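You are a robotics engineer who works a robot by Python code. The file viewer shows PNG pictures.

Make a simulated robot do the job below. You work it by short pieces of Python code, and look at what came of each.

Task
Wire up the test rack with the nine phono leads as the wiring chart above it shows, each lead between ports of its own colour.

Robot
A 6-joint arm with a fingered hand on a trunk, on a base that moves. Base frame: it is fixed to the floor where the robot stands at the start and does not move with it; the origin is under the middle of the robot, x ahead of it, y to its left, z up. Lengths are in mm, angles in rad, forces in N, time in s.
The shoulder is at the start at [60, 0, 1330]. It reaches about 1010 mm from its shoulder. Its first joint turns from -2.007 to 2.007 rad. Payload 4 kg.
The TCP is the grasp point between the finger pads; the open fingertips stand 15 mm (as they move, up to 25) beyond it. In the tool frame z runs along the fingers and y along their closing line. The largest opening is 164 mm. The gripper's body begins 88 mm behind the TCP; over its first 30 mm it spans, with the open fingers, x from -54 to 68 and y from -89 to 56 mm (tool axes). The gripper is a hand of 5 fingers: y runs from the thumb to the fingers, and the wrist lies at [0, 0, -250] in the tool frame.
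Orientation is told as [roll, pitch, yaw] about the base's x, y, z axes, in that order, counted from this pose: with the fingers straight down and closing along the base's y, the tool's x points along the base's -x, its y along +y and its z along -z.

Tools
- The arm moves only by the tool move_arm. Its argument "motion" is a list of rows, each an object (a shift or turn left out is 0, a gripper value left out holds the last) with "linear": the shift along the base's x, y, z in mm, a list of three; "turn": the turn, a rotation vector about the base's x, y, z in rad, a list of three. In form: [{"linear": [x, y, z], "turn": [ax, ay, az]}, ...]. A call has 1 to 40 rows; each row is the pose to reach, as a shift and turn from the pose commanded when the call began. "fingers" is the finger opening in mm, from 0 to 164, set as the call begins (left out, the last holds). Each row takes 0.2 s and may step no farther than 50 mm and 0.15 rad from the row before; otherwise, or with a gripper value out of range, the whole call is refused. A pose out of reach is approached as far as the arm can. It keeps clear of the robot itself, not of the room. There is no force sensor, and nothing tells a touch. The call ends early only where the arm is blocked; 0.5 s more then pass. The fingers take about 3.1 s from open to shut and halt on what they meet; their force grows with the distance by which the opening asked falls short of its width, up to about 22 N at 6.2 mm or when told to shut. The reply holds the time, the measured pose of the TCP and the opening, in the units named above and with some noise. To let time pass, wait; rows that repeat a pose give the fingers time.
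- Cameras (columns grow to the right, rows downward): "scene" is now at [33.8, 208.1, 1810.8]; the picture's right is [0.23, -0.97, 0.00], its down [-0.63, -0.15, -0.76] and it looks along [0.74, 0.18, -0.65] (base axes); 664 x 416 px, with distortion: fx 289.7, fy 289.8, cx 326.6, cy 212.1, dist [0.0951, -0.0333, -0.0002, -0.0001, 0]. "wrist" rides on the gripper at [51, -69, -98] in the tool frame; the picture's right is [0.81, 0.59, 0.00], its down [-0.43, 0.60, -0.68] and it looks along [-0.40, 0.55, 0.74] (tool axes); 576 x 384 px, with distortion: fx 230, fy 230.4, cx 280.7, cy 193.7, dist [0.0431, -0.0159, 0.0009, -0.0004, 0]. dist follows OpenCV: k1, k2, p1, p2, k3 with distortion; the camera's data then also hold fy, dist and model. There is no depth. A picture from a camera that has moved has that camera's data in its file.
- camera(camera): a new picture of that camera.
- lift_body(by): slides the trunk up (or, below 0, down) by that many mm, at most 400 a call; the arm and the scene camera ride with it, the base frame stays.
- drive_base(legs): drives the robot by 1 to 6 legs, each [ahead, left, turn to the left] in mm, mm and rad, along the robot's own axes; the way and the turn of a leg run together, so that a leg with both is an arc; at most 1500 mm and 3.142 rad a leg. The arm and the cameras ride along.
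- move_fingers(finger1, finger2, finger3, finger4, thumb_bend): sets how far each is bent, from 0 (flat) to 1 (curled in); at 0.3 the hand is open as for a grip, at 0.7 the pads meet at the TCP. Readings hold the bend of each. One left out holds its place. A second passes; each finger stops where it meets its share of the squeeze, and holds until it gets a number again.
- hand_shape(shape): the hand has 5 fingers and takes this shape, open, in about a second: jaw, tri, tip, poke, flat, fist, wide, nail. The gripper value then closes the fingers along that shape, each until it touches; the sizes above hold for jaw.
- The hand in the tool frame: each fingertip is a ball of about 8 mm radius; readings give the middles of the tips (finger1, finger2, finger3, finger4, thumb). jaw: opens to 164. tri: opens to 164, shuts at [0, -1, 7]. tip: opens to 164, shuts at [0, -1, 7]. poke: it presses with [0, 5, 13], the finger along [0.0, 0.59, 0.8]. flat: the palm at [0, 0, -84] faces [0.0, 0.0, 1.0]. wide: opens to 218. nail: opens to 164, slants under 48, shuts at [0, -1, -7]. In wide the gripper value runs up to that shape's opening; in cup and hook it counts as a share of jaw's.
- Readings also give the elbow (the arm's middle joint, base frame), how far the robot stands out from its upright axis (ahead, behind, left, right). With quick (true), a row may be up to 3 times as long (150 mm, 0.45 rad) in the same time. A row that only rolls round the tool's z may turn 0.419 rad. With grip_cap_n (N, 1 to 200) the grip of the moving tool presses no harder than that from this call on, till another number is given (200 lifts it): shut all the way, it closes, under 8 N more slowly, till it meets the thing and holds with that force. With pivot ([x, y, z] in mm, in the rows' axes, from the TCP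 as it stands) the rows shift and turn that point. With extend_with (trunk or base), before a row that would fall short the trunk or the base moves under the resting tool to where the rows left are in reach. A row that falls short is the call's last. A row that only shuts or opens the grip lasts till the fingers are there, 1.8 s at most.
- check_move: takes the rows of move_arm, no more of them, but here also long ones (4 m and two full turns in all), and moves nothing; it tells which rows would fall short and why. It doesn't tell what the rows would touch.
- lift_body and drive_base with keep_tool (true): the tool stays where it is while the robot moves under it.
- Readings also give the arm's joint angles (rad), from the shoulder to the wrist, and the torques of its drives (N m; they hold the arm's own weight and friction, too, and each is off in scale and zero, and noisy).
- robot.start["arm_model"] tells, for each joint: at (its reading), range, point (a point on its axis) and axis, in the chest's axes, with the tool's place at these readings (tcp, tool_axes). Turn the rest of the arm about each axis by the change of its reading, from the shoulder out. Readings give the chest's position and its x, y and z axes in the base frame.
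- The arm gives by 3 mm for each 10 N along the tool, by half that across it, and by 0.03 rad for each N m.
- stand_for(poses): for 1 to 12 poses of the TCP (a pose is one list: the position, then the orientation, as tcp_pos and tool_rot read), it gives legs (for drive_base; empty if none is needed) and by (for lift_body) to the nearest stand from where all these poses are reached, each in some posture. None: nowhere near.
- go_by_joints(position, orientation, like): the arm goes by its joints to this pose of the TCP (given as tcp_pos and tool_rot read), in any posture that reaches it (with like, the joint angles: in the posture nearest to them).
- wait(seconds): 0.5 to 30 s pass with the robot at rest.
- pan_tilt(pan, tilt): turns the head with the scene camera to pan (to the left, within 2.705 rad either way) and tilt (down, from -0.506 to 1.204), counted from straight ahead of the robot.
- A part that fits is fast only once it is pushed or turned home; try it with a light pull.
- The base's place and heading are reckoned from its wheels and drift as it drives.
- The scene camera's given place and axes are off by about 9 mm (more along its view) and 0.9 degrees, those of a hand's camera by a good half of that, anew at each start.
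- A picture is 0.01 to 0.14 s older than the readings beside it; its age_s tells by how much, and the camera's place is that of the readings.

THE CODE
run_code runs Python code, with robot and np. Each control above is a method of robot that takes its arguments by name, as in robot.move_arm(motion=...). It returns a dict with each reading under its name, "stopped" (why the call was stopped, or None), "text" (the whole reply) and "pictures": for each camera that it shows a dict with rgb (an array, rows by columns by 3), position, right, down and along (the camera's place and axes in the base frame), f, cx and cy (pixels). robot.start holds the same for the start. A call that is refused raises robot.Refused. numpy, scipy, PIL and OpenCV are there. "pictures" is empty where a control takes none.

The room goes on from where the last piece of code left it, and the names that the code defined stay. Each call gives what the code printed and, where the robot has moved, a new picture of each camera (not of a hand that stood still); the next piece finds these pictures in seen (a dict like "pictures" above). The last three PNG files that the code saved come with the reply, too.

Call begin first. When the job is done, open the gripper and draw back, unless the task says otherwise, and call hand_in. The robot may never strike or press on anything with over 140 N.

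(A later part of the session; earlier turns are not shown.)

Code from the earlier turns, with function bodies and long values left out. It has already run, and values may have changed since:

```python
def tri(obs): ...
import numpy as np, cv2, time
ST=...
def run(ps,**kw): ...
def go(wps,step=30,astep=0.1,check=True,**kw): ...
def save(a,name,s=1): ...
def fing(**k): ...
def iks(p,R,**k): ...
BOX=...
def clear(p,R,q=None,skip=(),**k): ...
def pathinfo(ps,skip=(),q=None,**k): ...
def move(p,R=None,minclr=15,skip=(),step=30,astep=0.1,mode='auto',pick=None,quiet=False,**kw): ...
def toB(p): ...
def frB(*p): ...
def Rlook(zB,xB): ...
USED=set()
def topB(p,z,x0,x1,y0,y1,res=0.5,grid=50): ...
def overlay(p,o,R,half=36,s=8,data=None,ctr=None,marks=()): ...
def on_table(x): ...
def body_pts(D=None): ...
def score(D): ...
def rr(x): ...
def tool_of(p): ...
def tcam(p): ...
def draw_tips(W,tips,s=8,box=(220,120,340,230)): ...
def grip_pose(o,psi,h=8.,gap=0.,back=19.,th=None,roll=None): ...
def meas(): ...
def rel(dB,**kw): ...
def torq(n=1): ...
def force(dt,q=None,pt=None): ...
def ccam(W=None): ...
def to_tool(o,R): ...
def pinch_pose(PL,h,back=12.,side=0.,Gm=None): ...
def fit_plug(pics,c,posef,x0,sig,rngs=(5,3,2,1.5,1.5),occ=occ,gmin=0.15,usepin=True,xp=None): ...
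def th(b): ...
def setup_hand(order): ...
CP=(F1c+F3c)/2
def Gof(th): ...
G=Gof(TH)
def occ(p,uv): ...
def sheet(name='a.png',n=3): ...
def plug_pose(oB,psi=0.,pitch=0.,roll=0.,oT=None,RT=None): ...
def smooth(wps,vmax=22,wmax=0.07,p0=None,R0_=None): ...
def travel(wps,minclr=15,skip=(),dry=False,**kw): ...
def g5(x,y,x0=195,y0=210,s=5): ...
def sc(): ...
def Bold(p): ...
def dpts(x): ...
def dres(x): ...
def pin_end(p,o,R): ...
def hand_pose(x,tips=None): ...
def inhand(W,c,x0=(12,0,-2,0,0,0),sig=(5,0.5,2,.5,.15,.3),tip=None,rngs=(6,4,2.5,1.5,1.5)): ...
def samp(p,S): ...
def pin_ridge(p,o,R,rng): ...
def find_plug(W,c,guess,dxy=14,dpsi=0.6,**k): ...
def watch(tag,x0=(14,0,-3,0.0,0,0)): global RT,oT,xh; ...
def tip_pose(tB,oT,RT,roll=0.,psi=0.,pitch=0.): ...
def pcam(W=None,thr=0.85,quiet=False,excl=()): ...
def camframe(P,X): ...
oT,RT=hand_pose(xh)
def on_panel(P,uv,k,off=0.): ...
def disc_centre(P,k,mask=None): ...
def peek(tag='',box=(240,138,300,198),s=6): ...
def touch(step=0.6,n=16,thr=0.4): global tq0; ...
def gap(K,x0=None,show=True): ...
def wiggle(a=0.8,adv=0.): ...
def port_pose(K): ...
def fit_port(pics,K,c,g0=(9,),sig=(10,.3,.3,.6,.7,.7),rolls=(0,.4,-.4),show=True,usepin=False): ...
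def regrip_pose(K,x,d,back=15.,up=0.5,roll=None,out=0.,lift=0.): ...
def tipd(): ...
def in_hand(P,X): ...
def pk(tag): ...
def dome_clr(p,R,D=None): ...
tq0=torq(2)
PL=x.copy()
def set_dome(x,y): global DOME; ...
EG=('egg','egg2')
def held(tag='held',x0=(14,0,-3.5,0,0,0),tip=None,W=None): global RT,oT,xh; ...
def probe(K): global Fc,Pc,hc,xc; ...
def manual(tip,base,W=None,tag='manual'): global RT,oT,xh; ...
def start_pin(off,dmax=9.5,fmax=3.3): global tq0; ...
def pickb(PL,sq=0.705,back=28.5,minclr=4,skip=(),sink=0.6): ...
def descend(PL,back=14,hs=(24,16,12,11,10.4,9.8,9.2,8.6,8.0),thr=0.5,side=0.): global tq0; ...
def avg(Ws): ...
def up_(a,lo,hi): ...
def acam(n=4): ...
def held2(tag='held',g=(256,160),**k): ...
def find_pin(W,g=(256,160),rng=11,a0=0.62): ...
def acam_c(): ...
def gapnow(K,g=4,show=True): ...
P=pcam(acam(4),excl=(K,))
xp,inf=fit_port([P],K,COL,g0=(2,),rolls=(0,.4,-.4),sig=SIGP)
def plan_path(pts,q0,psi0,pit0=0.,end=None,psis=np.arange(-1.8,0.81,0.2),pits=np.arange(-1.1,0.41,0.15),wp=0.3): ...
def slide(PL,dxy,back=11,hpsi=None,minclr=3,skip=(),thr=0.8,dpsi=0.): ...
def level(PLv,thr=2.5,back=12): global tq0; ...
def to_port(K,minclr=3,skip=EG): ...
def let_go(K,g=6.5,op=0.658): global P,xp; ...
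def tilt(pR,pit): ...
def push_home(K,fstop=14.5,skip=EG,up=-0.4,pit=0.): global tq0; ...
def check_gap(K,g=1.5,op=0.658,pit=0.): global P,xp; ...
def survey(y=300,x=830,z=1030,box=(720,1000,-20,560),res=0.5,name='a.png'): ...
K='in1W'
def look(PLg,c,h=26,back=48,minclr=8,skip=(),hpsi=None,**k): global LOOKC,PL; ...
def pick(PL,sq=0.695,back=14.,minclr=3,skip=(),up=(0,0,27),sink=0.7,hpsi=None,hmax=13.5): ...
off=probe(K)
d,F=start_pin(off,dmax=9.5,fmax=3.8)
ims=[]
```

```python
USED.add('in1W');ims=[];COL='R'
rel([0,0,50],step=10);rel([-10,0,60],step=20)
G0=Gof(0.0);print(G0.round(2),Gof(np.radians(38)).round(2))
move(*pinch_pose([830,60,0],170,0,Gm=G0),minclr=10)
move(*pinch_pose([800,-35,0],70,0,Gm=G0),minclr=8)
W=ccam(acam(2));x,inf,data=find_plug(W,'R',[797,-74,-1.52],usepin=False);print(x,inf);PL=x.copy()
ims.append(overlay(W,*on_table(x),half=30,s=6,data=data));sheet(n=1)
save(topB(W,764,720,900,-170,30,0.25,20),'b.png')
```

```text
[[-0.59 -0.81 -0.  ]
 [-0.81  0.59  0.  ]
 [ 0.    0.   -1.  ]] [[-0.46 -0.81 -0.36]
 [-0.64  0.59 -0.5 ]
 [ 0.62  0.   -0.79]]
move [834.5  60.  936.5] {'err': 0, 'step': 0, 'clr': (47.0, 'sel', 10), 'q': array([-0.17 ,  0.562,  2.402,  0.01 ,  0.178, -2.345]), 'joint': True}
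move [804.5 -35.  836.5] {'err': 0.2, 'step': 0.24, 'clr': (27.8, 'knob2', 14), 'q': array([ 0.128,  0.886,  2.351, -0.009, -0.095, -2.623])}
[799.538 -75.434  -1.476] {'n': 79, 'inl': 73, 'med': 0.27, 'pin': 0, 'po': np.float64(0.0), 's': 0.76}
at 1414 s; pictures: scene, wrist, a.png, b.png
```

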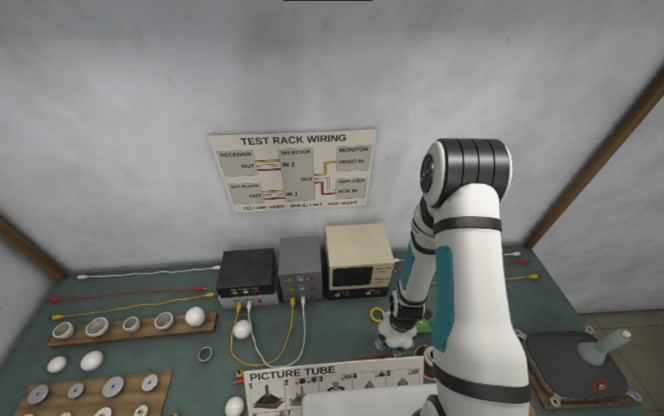

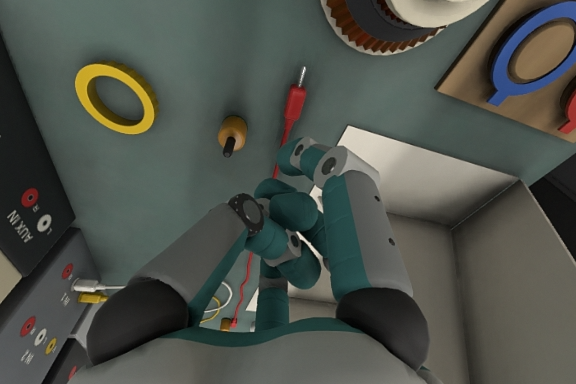

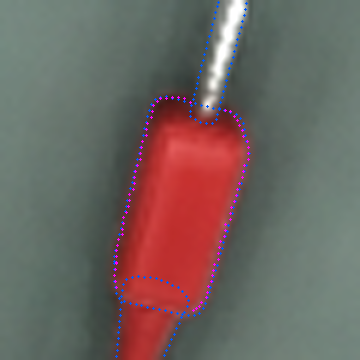

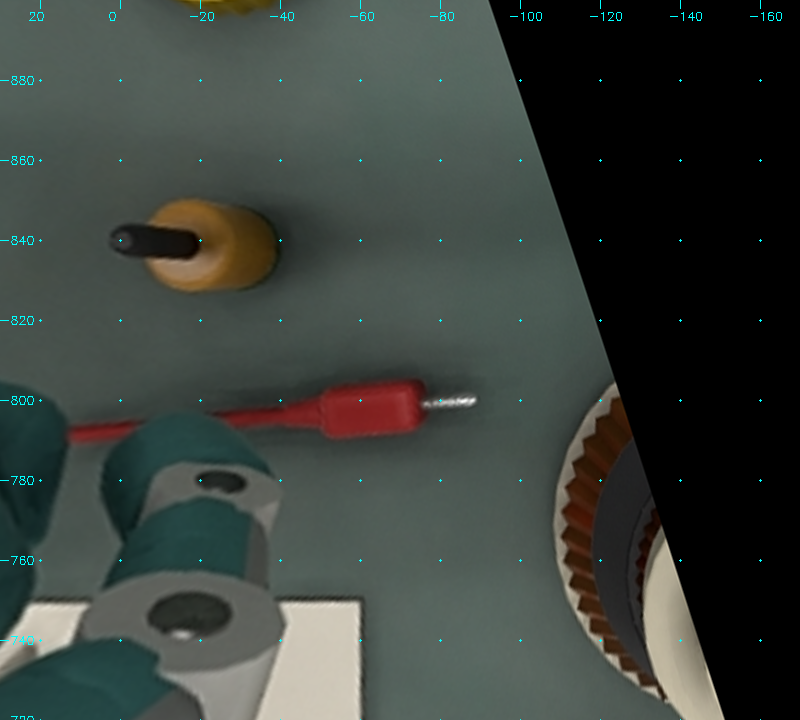

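```python
ims=[];LOOKC=toB(W['position']);GM=None
def descend(PL,back=14,hs=(24,16,12,11,10.4,9.8,9.2,8.6,8.0),thr=0.5,side=0.):
    global tq0
    for hh in hs:
        go([pinch_pose(PL,hh,back,side,Gm=GM)],step=8);t=torq(1)
        if hh==hs[0]:tq0=(t+torq(1))/2
        F=force(t-tq0)
        if (F[2]>thr or np.abs(F).max()>1.5) and hh!=hs[0]:break
    print('touch at',hh,F.round(1));return hh
def pick(PL,sq=0.695,back=14.,minclr=3,skip=(),up=(0,0,27),sink=0.7,hpsi=None,hmax=13.5,h0=10.):
    def hp(PL):
        PLh=np.array(PL,float)
        if hpsi is not None:
            c=PLh[:2]-back*np.array([np.cos(PL[2]),np.sin(PL[2])]);PLh=np.r_[c+back*np.array([np.cos(hpsi),np.sin(hpsi)]),hpsi]
        return PLh
    PLh=hp(PL)
    move(*pinch_pose(PLh,26,back,Gm=GM),skip=('table',)+skip,minclr=minclr,quiet=True)
    hh=descend(PLh,back,hs=(24,17,14,13,12.2,11.6,11,10.4,9.8,9.2,8.6,8.0,7.4,6.8,6.2,5.6,5.0,4.4,3.8));peek('down')
    if hh>hmax: raise RuntimeError('touched early')
    dz=hh-h0;sh=(np.array(PL[:2])-LOOKC[:2])*(-dz/(LOOKC[2]-766))
    if np.linalg.norm(sh)>0.9:
        go([pinch_pose(PLh,hh+2,back,Gm=GM)]);PLh=hp(np.array(PL)+[*sh,0]);go([pinch_pose(PLh,hh+2,back,Gm=GM)]);print('shift',sh.round(1))
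        hh=descend(PLh,back,hs=tuple(hh+np.array([2,1.2,.6,0,-.6,-1.2,-1.8])))
    fing(finger1=0.668,finger3=0.668);go([pinch_pose(PLh,hh-sink,back,Gm=GM)])
    fing(finger1=sq,finger3=sq);peek('shut')
    rel([up[0]*.1,up[1]*.1,3]);rel(up,step=6);torq();peek('up');print('tipd',round(tipd(),1))
BOX['knob2']=((828,-39,700),(850,-17,783));BOX['stem2']=((835,-32,700),(843,-24,806))
BOX['yoke']=((730,-196,700),(804,-122,860));BOX['yoke0']=((722,-204,700),(812,-114,785))
for th_ in (0.0,0.1):
    Gm=Gof(th_)
    for h_ in (120,70,26,8):
        p,R=pinch_pose(PL,h_,13,Gm=Gm);s=iks(p,R);print(th_,h_,[q.round(2) for q in s],[clear(p,R,q,skip=('table',)) for q in s])
print(ST.q)
```

```text
0.0 120 [array([ 0.24,  0.71,  2.43, -0.14, -0.  , -1.13]), array([ 0.24,  0.71,  2.43, -0.63, -0.  , -0.64]), array([ 0.24,  0.71,  2.43, -0.24, -0.  , -1.03]), array([ 0.24,  0.71,  2.43, -0.5 , -0.  , -0.76]), array([ 0.24,  0.71,  2.43,  0.07, -0.  , -1.34])] [(13.1, 'sign', 4), (13.1, 'sign', 4), (13.1, 'sign', 4), (13.1, 'sign', 4), (13.1, 'sign', 4)]
0.0 70 [array([ 0.24,  0.89,  2.35, -0.01, -0.1 , -1.26])] [(13.1, 'sign', 4)]
0.0 26 [array([ 0.24,  1.03,  2.27, -0.  , -0.16, -1.26])] [(10.3, 'yoke', 0)]
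0.0 8 [array([ 0.24,  1.09,  2.23, -0.  , -0.18, -1.26])] [(1.4, 'yoke', 0)]
0.1 120 [array([ 0.15,  0.71,  2.45, -2.01,  0.11,  0.83]), array([ 0.15,  0.71,  2.45,  1.13, -0.11, -2.31])] [(2.8, 'sign', 4), (2.8, 'sign', 4)]
0.1 70 [array([ 0.15,  0.89,  2.37, -2.53,  0.17,  1.36]), array([ 0.15,  0.89,  2.37,  0.61, -0.17, -1.78])] [(2.8, 'sign', 4), (2.8, 'sign', 4)]
0.1 26 [array([ 0.15,  1.03,  2.28, -2.69,  0.22,  1.52]), array([ 0.15,  1.03,  2.28,  0.45, -0.22, -1.63])] [(2.8, 'sign', 4), (2.8, 'sign', 4)]
0.1 8 [array([ 0.15,  1.09,  2.25, -2.72,  0.24,  1.55]), array([ 0.15,  1.09,  2.25,  0.42, -0.24, -1.59])] [(2.8, 'sign', 4), (2.8, 'sign', 4)]
[ 0.136  0.881  2.354 -0.017 -0.093 -2.625]
at 1414 s; pictures: none, as the robot has not moved
```

```python
ims=[];BOX['yoke']=((730,-196,700),(804,-122,835))
GM=G0
rel([25,0,0],step=10)
move(*pinch_pose(PL+[22,0,0],75,13,Gm=G0),minclr=8,astep=0.08)
move(*pinch_pose(PL,50,13,Gm=G0),minclr=8);print(ST.q)
fing(finger1=0.655,finger3=0.655)
pick(PL,back=13,h0=8.8);sheet(n=3)
```

```text
move [820.7 -67.  841.5] {'err': 0.1, 'step': 0.07, 'clr': (18.6, 'stem2', 14), 'q': array([ 0.221,  0.871,  2.308, -0.011, -0.037, -1.238])}
move [798.7 -67.  816.5] {'err': 0.0, 'step': 0.1, 'clr': (13.1, 'sign', 4), 'q': array([ 0.237,  0.952,  2.318, -0.003, -0.128, -1.262])}
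[ 0.234  0.942  2.323  0.021 -0.122 -1.288]
touch at 6.2 [0.2 1.4 3.8]
down F [0.2 1.4 3.8] [ 17.9  -5.7   6.4 -10.   14.8   7.3]
shift [-0.5  0.8]
touch at 7.4 [-0.4 -1.9  2.1]
shut F [0.1 3.5 5.6] [12.2 -3.5  8.7 -7.2  9.6  7.6]
up F [-0.1  0.   2.6] [  9.9  -3.8   6.3 -10.3   9.7   8.5]
tipd 24.4
at 1448 s; pictures: scene, wrist, a.png
```

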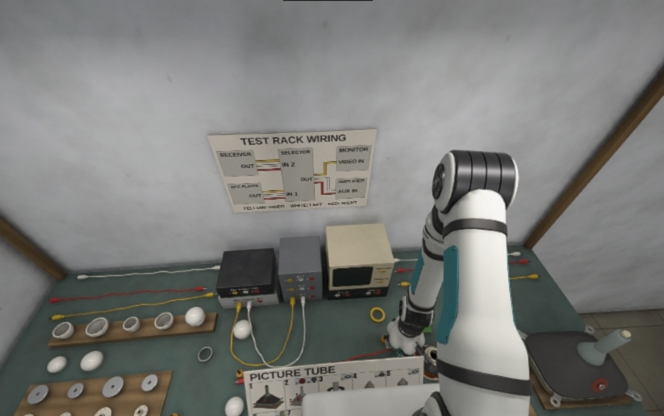

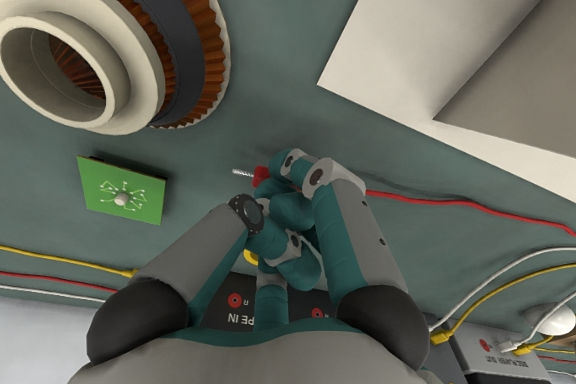

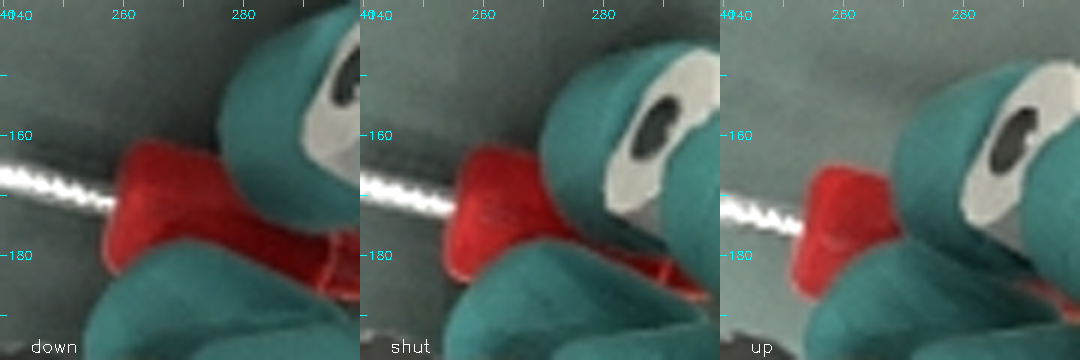

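```python
o0=CP+13*G0[:,0]-3*G0[:,2]
def pp0(o,psi,pit): return plug_pose(o,psi,pit,oT=o0,RT=G0)
A=[pp0([815,-75,850],-1.476,0),pp0([818,-75,1010],-1.476,0),pp0([810,-40,1120],-1.4,0.1),pp0([815,0,1230],-1.2,0.3),pp0([840,20,1330],-1.0,0.42),pp0([900,10,1330],-1.0,0.42)]
for n in range(1,7): travel(A[:n],dry=True,vmax=14)
```

```text
7 rows {'err': 0.0, 'step': 0.05, 'clr': (12.7, 'sign', 4), 'q': array([ 0.224,  0.81 ,  2.355, -0.016, -0.023, -1.237])}
21 rows {'err': 0.1, 'step': 0.05, 'clr': (12.5, 'sign', 4), 'q': array([ 0.223,  0.26 ,  2.501,  0.001,  0.381, -1.252])}
29 rows {'err': 0.1, 'step': 0.05, 'clr': (12.5, 'sign', 4), 'q': array([ 0.031, -0.117,  2.534, -0.151,  0.71 , -1.021])}
38 rows {'err': 14.5, 'step': 0.06, 'clr': (12.5, 'sign', 4), 'q': array([-0.27 , -0.314,  2.444, -0.347,  1.045, -0.858])}
45 rows {'err': 45.8, 'step': 0.05, 'clr': (12.5, 'sign', 4), 'q': array([-0.396, -0.314,  2.27 , -0.438,  1.249, -0.977])}
49 rows {'err': 45.5, 'step': 0.05, 'clr': (12.5, 'sign', 4), 'q': array([-0.301, -0.255,  2.138, -0.44 ,  1.18 , -1.05 ])}
at 1448 s; pictures: none, as the robot has not moved
```

```python
ims=[]
A=[pp0([815,-75,850],-1.476,0),pp0([818,-75,1010],-1.476,0),pp0([825,-80,1120],-1.4,0.1),pp0([868,-70,1230],-1.2,0.25),pp0([900,-20,1330],-1.0,0.36)]
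travel(A,dry=True,vmax=14)
travel(A[:2],vmax=12,minclr=10);pk('1010');print(tipd());assert tipd()>21
travel(A[2:3],vmax=10,minclr=10);pk('1120');W1=ccam();assert tipd()>21
travel(A[3:],vmax=10,minclr=10);pk('1330');print(tipd())
sheet(n=3);save(W1['rgb'],'w.png',2)
```

```text
46 rows {'err': 0.1, 'step': 0.05, 'clr': (12.5, 'sign', 4), 'q': array([-0.177, -0.267,  2.132, -0.364,  1.161, -1.2  ])}
24 rows {'err': 0.1, 'step': 0.06, 'clr': (12.4, 'sign', 4), 'q': array([ 0.223,  0.26 ,  2.501,  0.001,  0.381, -1.252])}
1010 F [-1.   0.2 -0.5] [ 9.9 -3.8  6.3 -9.  10.1  8. ]
23.522542379598338
16 rows {'err': 0.0, 'step': 0.03, 'clr': (66.4, 'sign', 9), 'q': array([ 0.157, -0.064,  2.476, -0.147,  0.703, -1.151])}
1120 F [-1.   0.6 -5.4] [ 9.9 -3.8  6.3 -9.  10.1  8. ]
29 rows {'err': 0.1, 'step': 0.02, 'clr': (130.4, 'lamp', 'arm'), 'q': array([-0.178, -0.259,  2.13 , -0.364,  1.157, -1.198])}
1330 F [-0.7 -0.5 -7.4] [ 9.9 -3.8  6.3 -8.1 11.   8.1]
23.372633570053676
at 1465 s; pictures: scene, wrist, a.png, w.png
```

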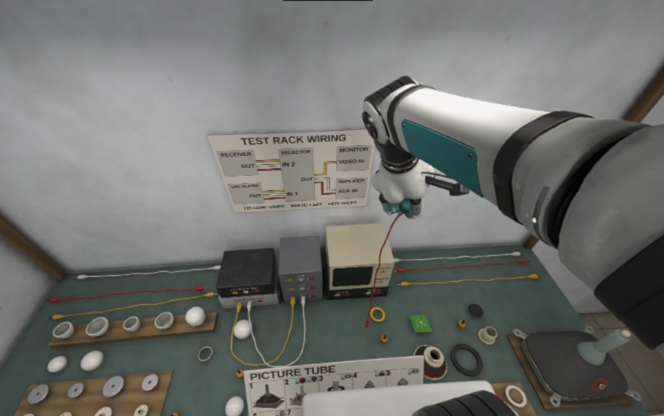

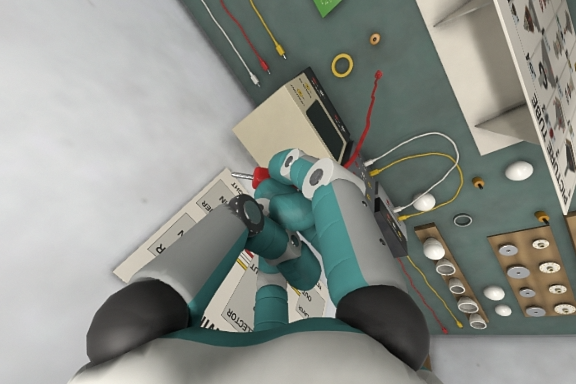

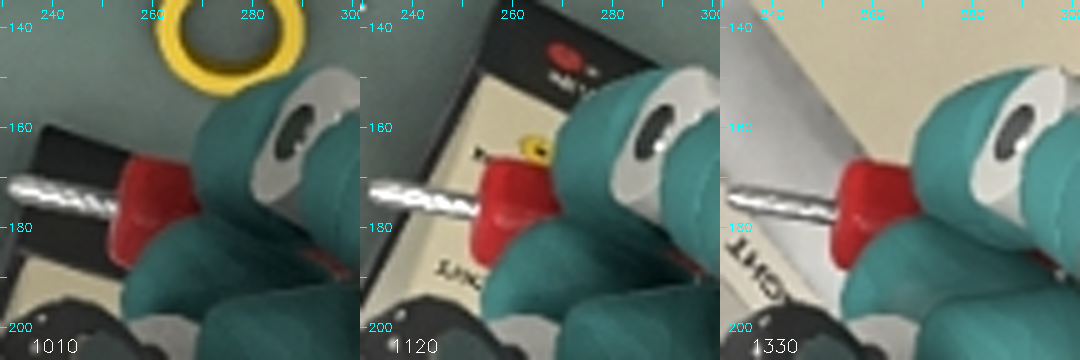

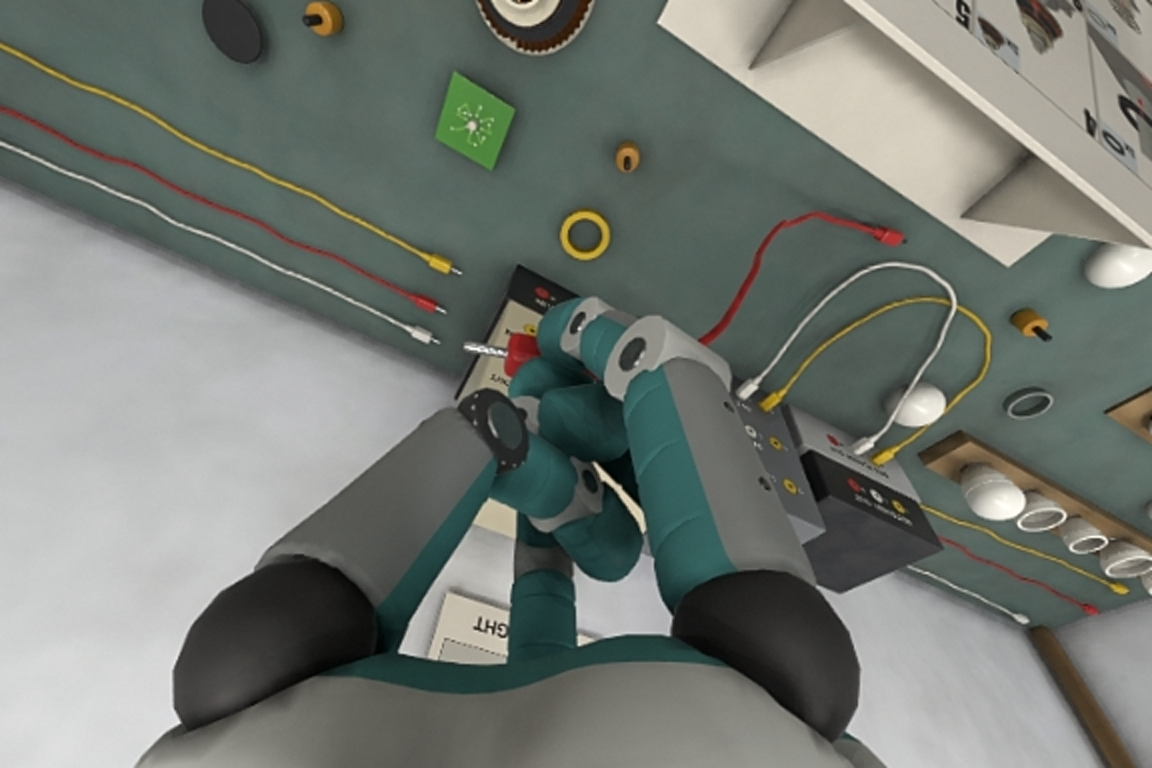

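```python
Wc=ccam();S=sc();X,e=tri([(Wc,378,75),(S,367,324)]);print(toB(X),e)
B_=[pp0([900,20,1330],-1.0,0.36),pp0([900,20,1290],-1.0,0.33),pp0([905,75,1245],-0.9,0.3),pp0([915,210,1100],-0.7,0.2),pp0([928,325,920],-0.55,0.05),pp0([928,335,800],-0.55,0.)]
for n in (2,4,5,6):travel(B_[:n],dry=True,vmax=14)
```

```text
[854.299  30.684 857.512] [2.2, 2.2]
11 rows {'err': 0.1, 'step': 0.03, 'clr': (128.4, 'lamp', 'arm'), 'q': array([-0.269, -0.197,  2.169, -0.355,  1.099, -1.084])}
30 rows {'err': 0.1, 'step': 0.03, 'clr': (104.4, 'lamp', 'arm'), 'q': array([-0.594,  0.295,  2.114, -0.3  ,  0.702, -0.984])}
46 rows {'err': 0.1, 'step': 0.04, 'clr': (36.8, 'sel', 10), 'q': array([-0.688,  0.835,  1.78 , -0.095,  0.513, -1.184])}
54 rows {'err': 0.1, 'step': 0.04, 'clr': (10.9, 'left', 0), 'q': array([-0.68 ,  1.137,  1.589,  0.002,  0.415, -1.277])}
at 1465 s; pictures: none, as the robot has not moved
```

```python
ims=[]
B_=[pp0([905,15,1330],-1.0,0.36),pp0([905,15,1268],-1.0,0.33),pp0([910,75,1226],-0.9,0.3),pp0([918,210,1095],-0.7,0.2),pp0([928,325,920],-0.55,0.05),pp0([928,335,800],-0.55,0.)]
travel(B_,vmax=15,minclr=8);pk('laid');print(tipd())
W=ccam();save(topB(W,764,760,1000,150,450,0.4,20),'b.png');sheet(n=1)
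```

```text
51 rows {'err': 0.0, 'step': 0.04, 'clr': (10.9, 'left', 0), 'q': array([-0.68 ,  1.137,  1.589,  0.002,  0.415, -1.277])}
laid F [ -0.3  -0.2 -13.8] [ 9.9 -3.8  6.3 -8.1 11.   8.1]
23.372633570053676
at 1477 s; pictures: scene, wrist, b.png, a.png
```

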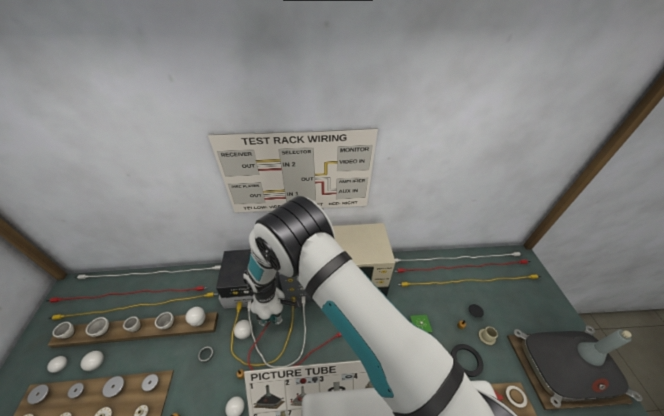

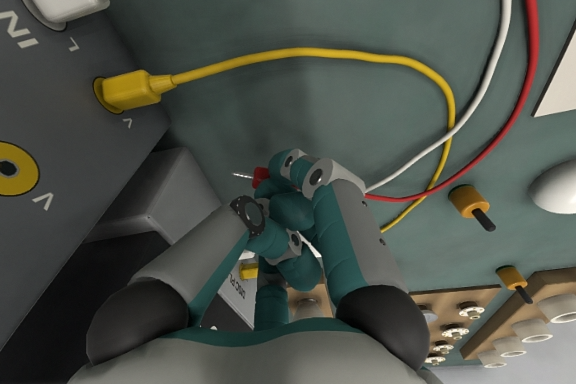

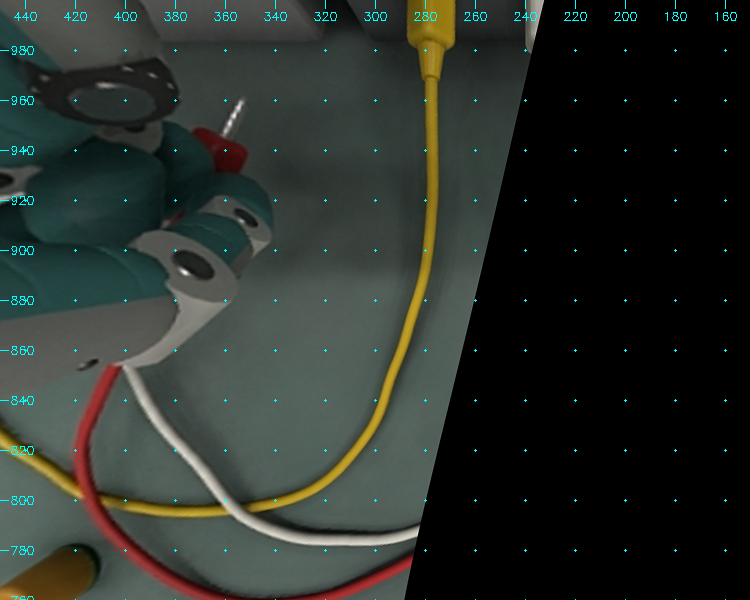

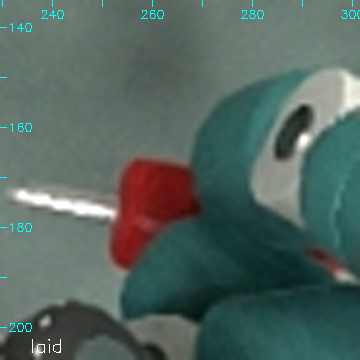

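```python
ims=[];PLv=np.array([932,333,-0.3]);GM=G0
print(clear(*pinch_pose(PLv,9,13,Gm=G0),skip=('table',)),clear(*pinch_pose(PLv+[5,0,0],9,13),skip=('table',)))
move(*pinch_pose(PLv,26,13,Gm=G0),skip=('table',),minclr=4,step=8)
hh=descend(PLv,13,hs=(24,16,13,12,11,10.3,9.6,9,8.4,7.8,7.2,6.6,6),thr=1.2);pk('down')
ps=[pinch_pose(PLv+[5*s,0,0],hh-0.3,13,Gm=Gof(s*np.radians(38))) for s in np.linspace(0,1,13)[1:]]
print(pathinfo(ps,('table',)))
```

```text
(7.1, 'left', 0) (15.5, 'sign', 3)
move [923.9 335.5 792.5] {'err': 0.0, 'step': 0.09, 'clr': (7.1, 'left', 0), 'q': array([-0.668,  1.171,  1.571,  0.003,  0.398, -1.539])}
touch at 7.2 [-0.2  0.9  3.6]
down F [-0.2  0.9  3.6] [12.  -4.1  7.8 -6.8  9.1  7.5]
{'err': 0.1, 'step': 0.25, 'clr': (12.1, 'sign', 'arm'), 'q': array([-0.948,  1.284,  1.661, -1.628,  0.626,  0.308])}
at 1489 s; pictures: scene, wrist
```

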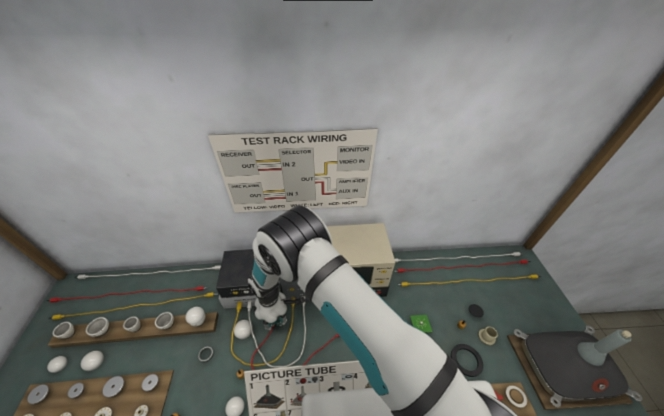

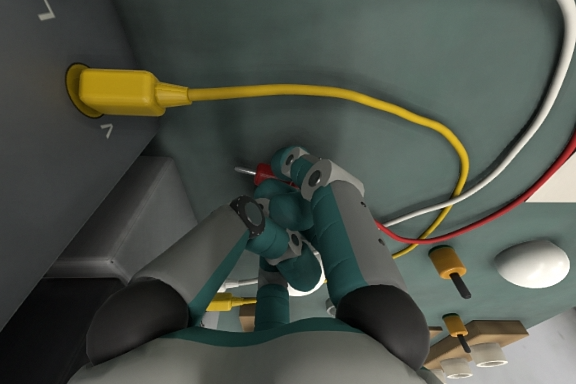

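```python
GM=None
S_=np.linspace(0,1,25)[1:]
for j in range(3):
    ps=[pinch_pose(PLv+[5*s,0,0],7.7+0.3*s,13,Gm=Gof(s*np.radians(38))) for s in S_[8*j:8*j+8]]
    run(ps);torq();pk(j);print(round(tipd(),1))
rel([0,0,3]);rel([0,0,20],step=6);torq();print('tipd',round(tipd(),1))
held2(g=(253,159));ims=ims[-4:];sheet(n=4)
print('pitch/yaw',G.T@RT[:,0])
```

```text
0 F [1.9 0.4 2.7] [10.5 -2.6  7.1 -9.6  8.   8. ]
22.7
1 F [-0.1  1.1  0.1] [12.4 -2.5  7.2 -9.4  4.8  6.3]
23.0
2 F [-2.1  2.4  3.8] [12.5 -2.9  8.  -6.3 11.1  7.8]
23.4
tipd 21.6
pin [251.6 158.8] {'s': 0.079, 'amp': 0.074, 'rms': 0.68, 'ang': 0.68}
held [16.95 -0.12 -3.98  0.03 -0.06 -0.12] [17.88 -0.17 -4.59  0.    0.01 -0.31] {'n': 13, 'inl': 13, 'med': 0.08, 'pin': 0, 'po': np.float64(0.0)} tip px [252.9 159.7]
pitch/yaw [1.    0.011 0.001]
at 1502 s; pictures: scene, wrist, a.png
```

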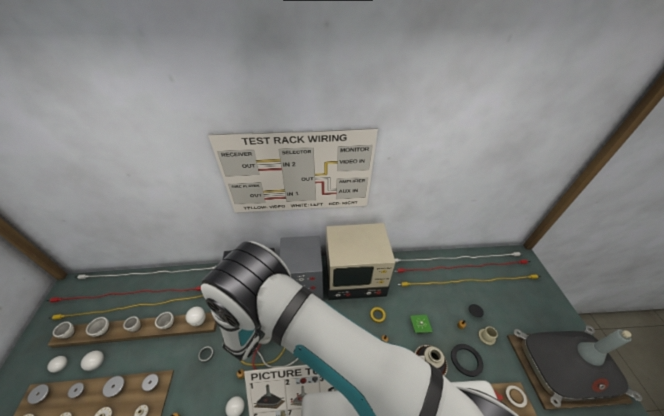

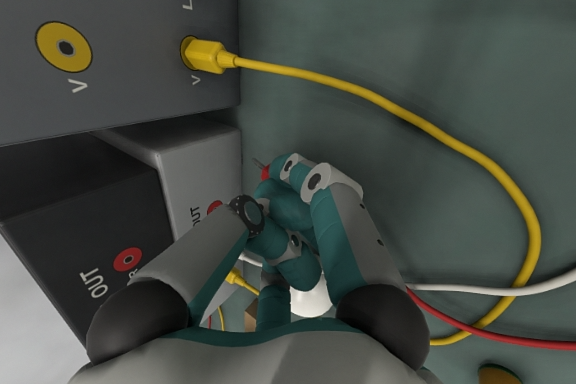

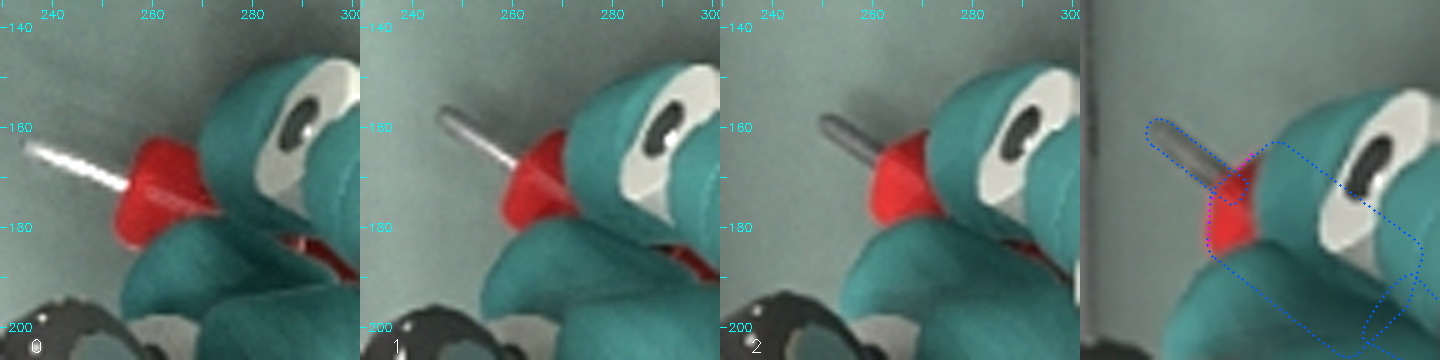

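```python
ims=[];PLv=PLv+[5,0,0]
hh=descend(PLv,13,hs=(24,16,13,12,11,10.3,9.6,9,8.4,7.8,7.2),thr=0.8)
fing(finger1=0.675,finger3=0.675);fing(finger1=0.652,finger3=0.652);pk('open')
rel([0,0,14],step=6)
x,inf=look(PLv+[4,-1,0],'R',h=30,back=32,hpsi=-0.4,minclr=4)
sheet(n=2)
```

```text
touch at 10.3 [0.  0.3 0.9]
open F [ 0.   0.2 -0.1] [18.1 -4.1  6.9 -9.9 15.2  7.2]
plug [940.3  326.72  -0.66] {'n': 53, 'inl': 39, 'med': 0.23, 'pin': 0, 'po': np.float64(0.0), 's': 0.43}
at 1512 s; pictures: scene, wrist, a.png
```

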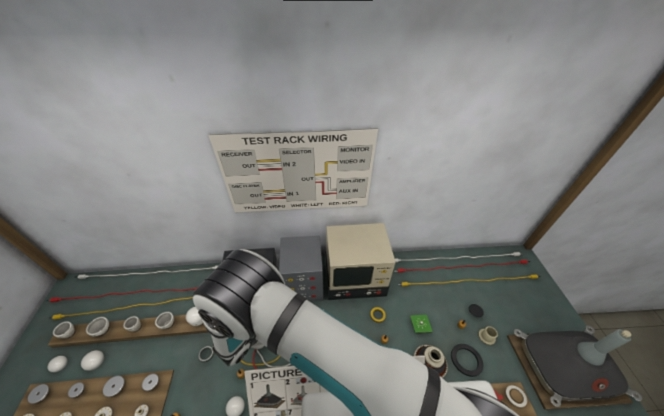

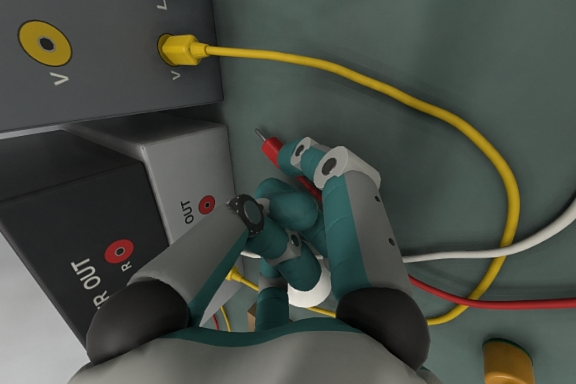

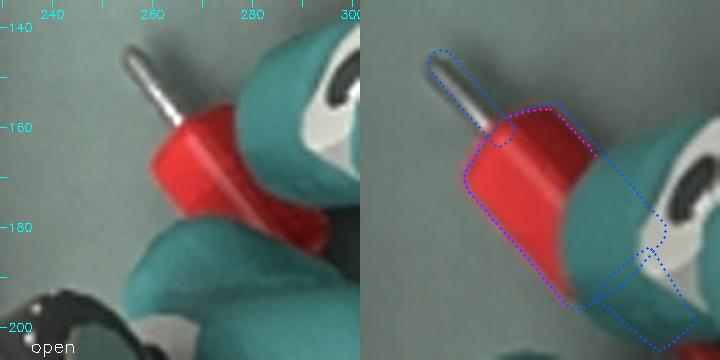

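```python
ims=[]
look(PL,'R',h=28,back=46,minclr=4);pick(PL,skip=EG);held2(g=(254,158));sheet(n=5)
print('pitch/yaw',G.T@RT[:,0])
```

```text
plug [939.42 327.81  -0.54] {'n': 73, 'inl': 49, 'med': 0.35, 'pin': 0, 'po': np.float64(0.0), 's': 0.53}
touch at 11 [-0.7  0.1  0.6]
down F [-0.7  0.1  0.6] [18.1 -4.1  6.9 -9.9 15.2  7.2]
shift [-1.  -0.1]
touch at 9.2 [-0.4 -0.1  0.2]
shut F [ 0.5 -0.8  1. ] [ 9.9 -3.4  8.3 -8.4 10.3  8.8]
up F [-0.3 -0.1  0.2] [10.9 -2.5  8.1 -7.9 10.5  7.9]
tipd 22.9
pin [251.9 154.5] {'s': 0.071, 'amp': 0.089, 'rms': 0.81, 'ang': 0.71}
held [16.31 -0.11 -3.92 -0.02 -0.06 -0.12] [15.04 -0.14 -4.8   0.05 -0.1  -0.23] {'n': 16, 'inl': 16, 'med': 0.14, 'pin': 0, 'po': np.float64(0.0)} tip px [253.3 155.6]
pitch/yaw [ 0.993 -0.091  0.071]
at 1537 s; pictures: scene, wrist, a.png
```

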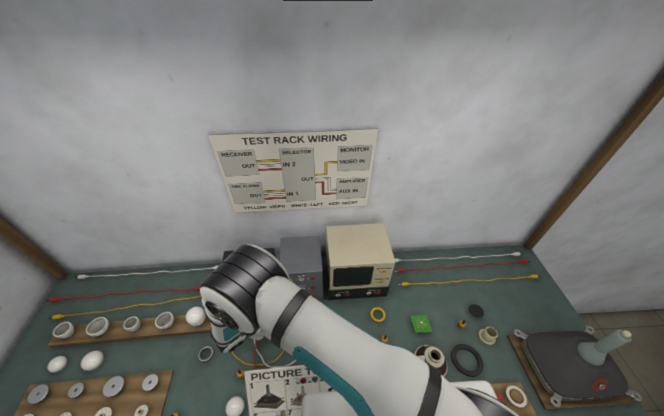

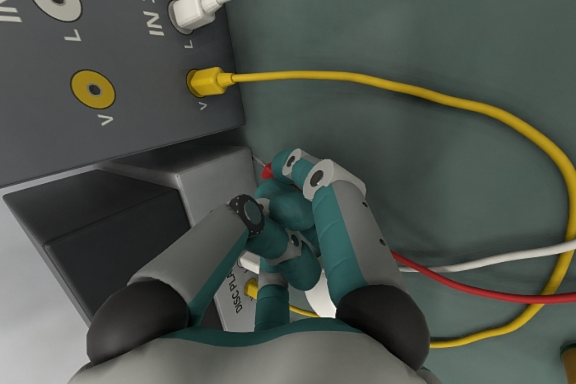

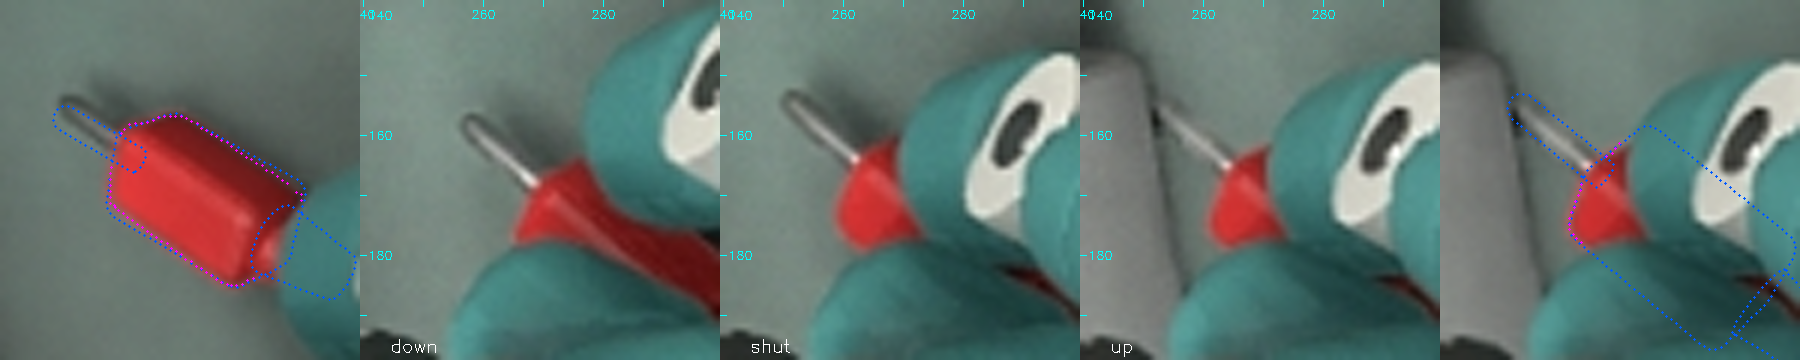

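```python
ims=[];K='disR'
travel([tip_pose([965,345,815],oT,RT,psi=-0.3),tip_pose([975,386,812],oT,RT)],minclr=4,skip=EG,vmax=10)
peek('there');to_port(K);off=probe(K);sheet(n=2)
```

```text
15 rows {'err': 0.1, 'step': 0.08, 'clr': (30.9, 'table', 15), 'q': array([-0.886,  1.13 ,  1.753, -1.96 ,  0.448,  0.196])}
there F [0.3 0.  0.1] [11.1 -3.   7.2 -7.9 10.5  7.9]
pnp ['recR', 'recW', 'recY', 'disR'] [ 1.1 -0.7  1.6  0.2  0.5  1.1] res 0.43
contact after 4.8 [-0.49 -0.04 -0.05]
disc [ 0.   0.1 -0.1] 0.86 tip px [253.4 155.7] offset [-1.7  1.3  6. ] model [-1.9  0.7  6.8]
at 1551 s; pictures: scene, wrist, a.png
```

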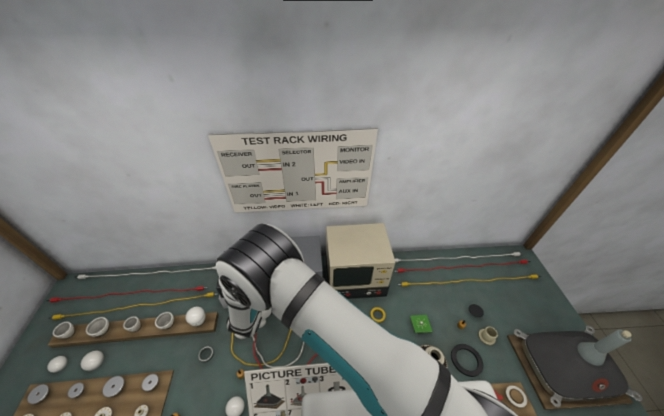

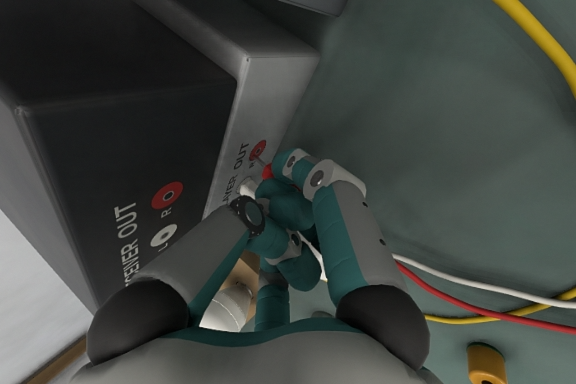

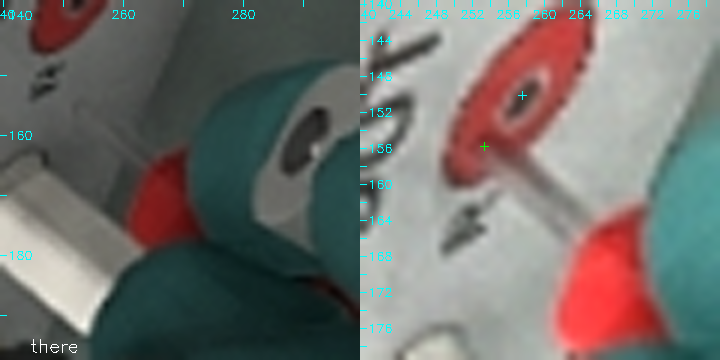

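```python
ims=[];d,F=start_pin(off,dmax=9.5,fmax=3.8)
if d>6 and tipd()>20.5: let_go(K)
sheet(n=4)
```

```text
1.8 F [-0.8 -0.4  0.1] [11.2 -2.7  7.  -7.7 12.2  9.7]
4.3 F [-2.3 -0.5  1. ] [11.5 -1.3  7.6 -7.7 12.2  9.7]
5.8 F [-1.3 -0.3  0.5] [11.1 -1.8  6.5 -7.5 13.1  8.5]
8.8 F [-1.5 -0.6  0.5] [10.9 -1.2  6.7 -7.9 12.6  9.4]
-0.6:[ 0.1 -0.2 -0.4] 0.6:[-0.2 -0.2  0.1] 1.8:[-0.8 -0.4  0.1] 2.8:[-0.9 -1.   0.1] 3.8:[-2.  -0.3  1.1] 4.3:[-2.9 -0.7  1.6] 4.8:[-2.1 -0.6  0.8] 5.3:[-3.2 -0.4  1.4] 5.8:[-1.3 -0.3  0.5] 6.8:[-2.  -0.   0.6] 7.8:[-1.4 -0.6  1.1] 8.8:[-1.5 -0.6  0.5] 9.8:[-3.5 -0.2  1.2]
9.8 F [-3.5 -0.2  1.2] [10.9 -1.2  6.7 -6.6 13.9  9.4]
open F [-0.2 -0.5 -0.3] [ 18.3  -4.6   6.8 -11.3  14.9   7. ]
pnp ['recR', 'recW', 'recY'] [-0.5 -1.6  2.4  0.4 -0.3  1.8] res 0.35
gap fit [ 7.13  0.01  0.01  0.14 -0.28 -0.32] {'n': 71, 'inl': 68, 'med': 0.16, 'pin': 0, 'po': np.float64(0.0)} d [-0.5 -1.6  2.4]
at 1589 s; pictures: scene, wrist, a.png
```

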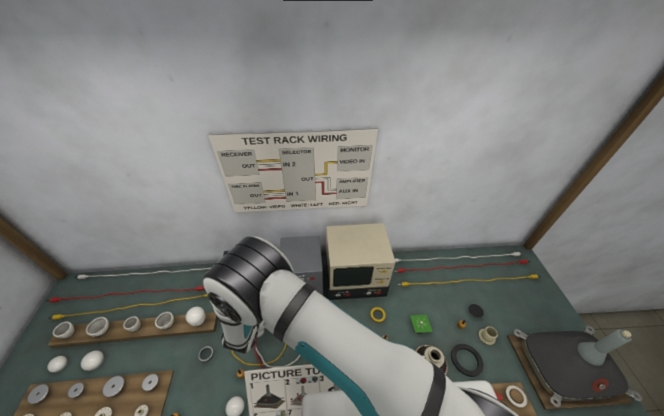

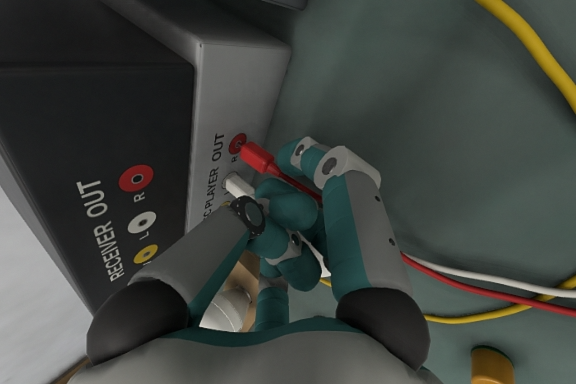

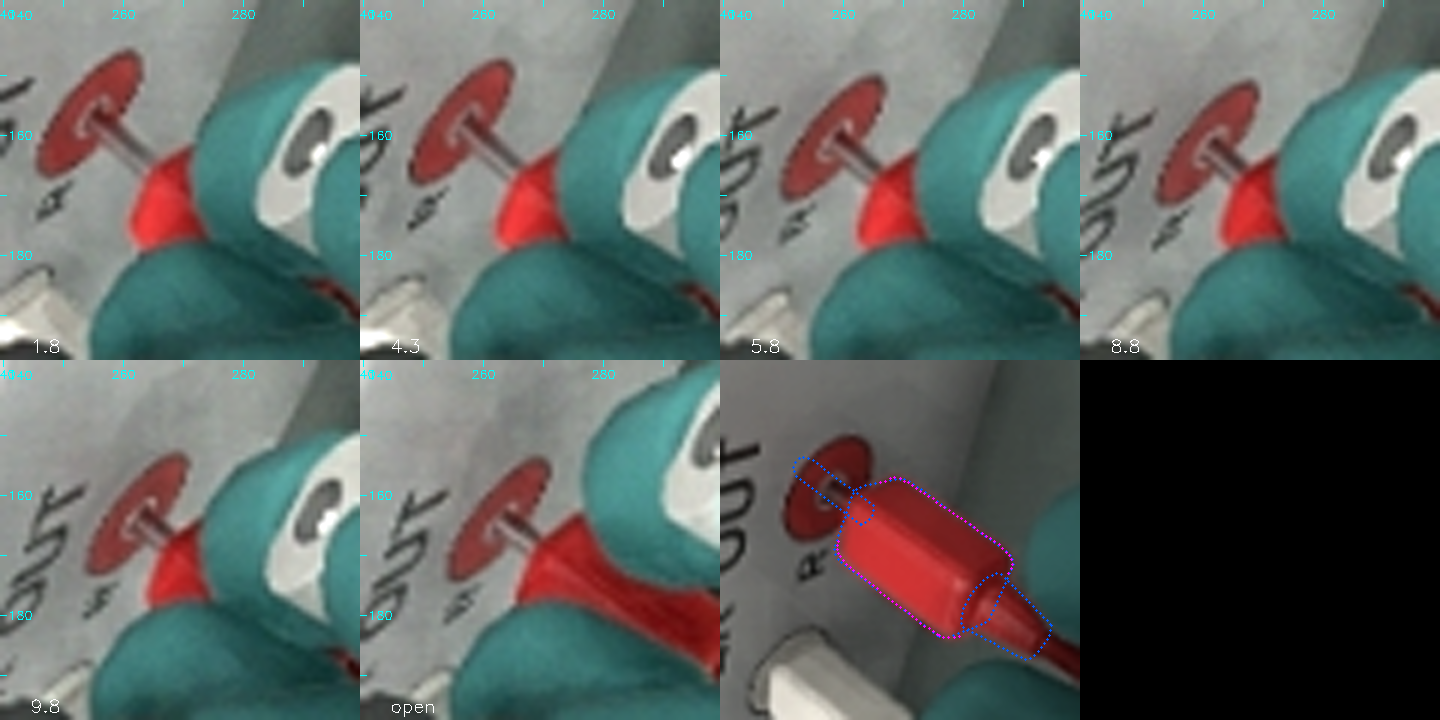

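```python
ims=[]
def push_home(K,fstop=14.,skip=EG,up=-0.4,pit=0.,extra=6.5):
    global tq0
    x=xp.copy();x[1:3]=0
    move(*tilt(regrip_pose(K,x,P['d'],back=32,up=up,roll=0.),pit),minclr=2,step=6,skip=skip,quiet=True)
    tq0=torq(2);fing(finger1=0.675,finger3=0.675);fing(finger1=0.705,finger3=0.705);pk('shut');log=[];tot=np.zeros(2);adv=0;F=force(torq(1)-tq0);hi=0
    for i in range(int(x[0]+14)):
        a=1.5 if F[0]>-7 else 1.0 if F[0]>-fstop+1.5 else 0.4
        wiggle(0.6,a);adv+=a;F=force(torq(1)-tq0);log.append('%.1f:%s'%(adv,F.round(1)))
        if tipd()>22.5: print('SLIP?',tipd());break
        if adv>x[0]+extra:break
        lat=np.array([F[1],F[2]+0.3*F[0]])
        if np.abs(lat).max()>1.1:
            n=np.clip(tot+np.clip(lat*0.25,-.4,.4),[-1.5,-1.2],[1.5,1.5]);rel([0,*(n-tot)]);tot=n
        hi=hi+1 if F[0]<-fstop else 0
        if hi>=2 or F[0]<-fstop-3:break
    print(' '.join(log),'tipd',round(tipd(),1),'lat',tot.round(1));pk('end');return F,adv
def survey(y=270):
    rel([0,0,45],step=10);rel([-20,0,80],step=20)
    move(frB(860,y,1080),Rlook((-0.35,0,-1),(-0.6,0.8,0)),minclr=8,quiet=True);W1=ccam(acam(2));save(topB(W1,764,720,1000,y-330,y+290,0.5,50),'b.png');return W1
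push_home(K);check_gap(K);sheet(n=3)
if xp[0]<2.2: USED.add(K);W1=survey()
```

```text
shut F [-3.7 -0.2  2.3] [ 9.4 -1.9  8.8 -6.1  6.9  7.8]
SLIP? 24.138351227869727
1.5:[-2.7 -1.3  1.6] 3.0:[-5.9 -0.2  1.7] 4.5:[-9.1 -0.7  2.4] 5.5:[-7.6 -1.1  1.8] 6.5:[-7.9 -0.2  2.4] 7.5:[-8.5 -1.   3.1] 8.5:[-4.3 -1.1  2. ] 10.0:[-12.1   0.5   4.3] 11.0:[-13.3   0.3   4.1] 11.4:[-13.2  -0.    4.1] 11.8:[-13.7  -0.    5.1] 12.2:[-12.7  -0.8   4.6] 12.6:[-11.5  -0.8   4.7] 13.6:[-2.3 -2.8  2.9] tipd 24.1 lat [-0.8  0.4]
end F [-2.3 -2.8  2.9] [ 9.  -5.4  7.7 -8.9 10.6 10.2]
pnp ['recR', 'recW', 'recY'] [-0.6 -0.9  2.   0.3 -0.3  1.7] res 0.36
GAP disR [ 1.6  -0.    0.    0.2  -0.05 -0.09] {'n': 57, 'inl': 56, 'med': 0.11, 'pin': 0, 'po': np.float64(0.0)} d [-0.6 -0.9  2. ]
at 1642 s; pictures: scene, wrist, a.png, b.png
```

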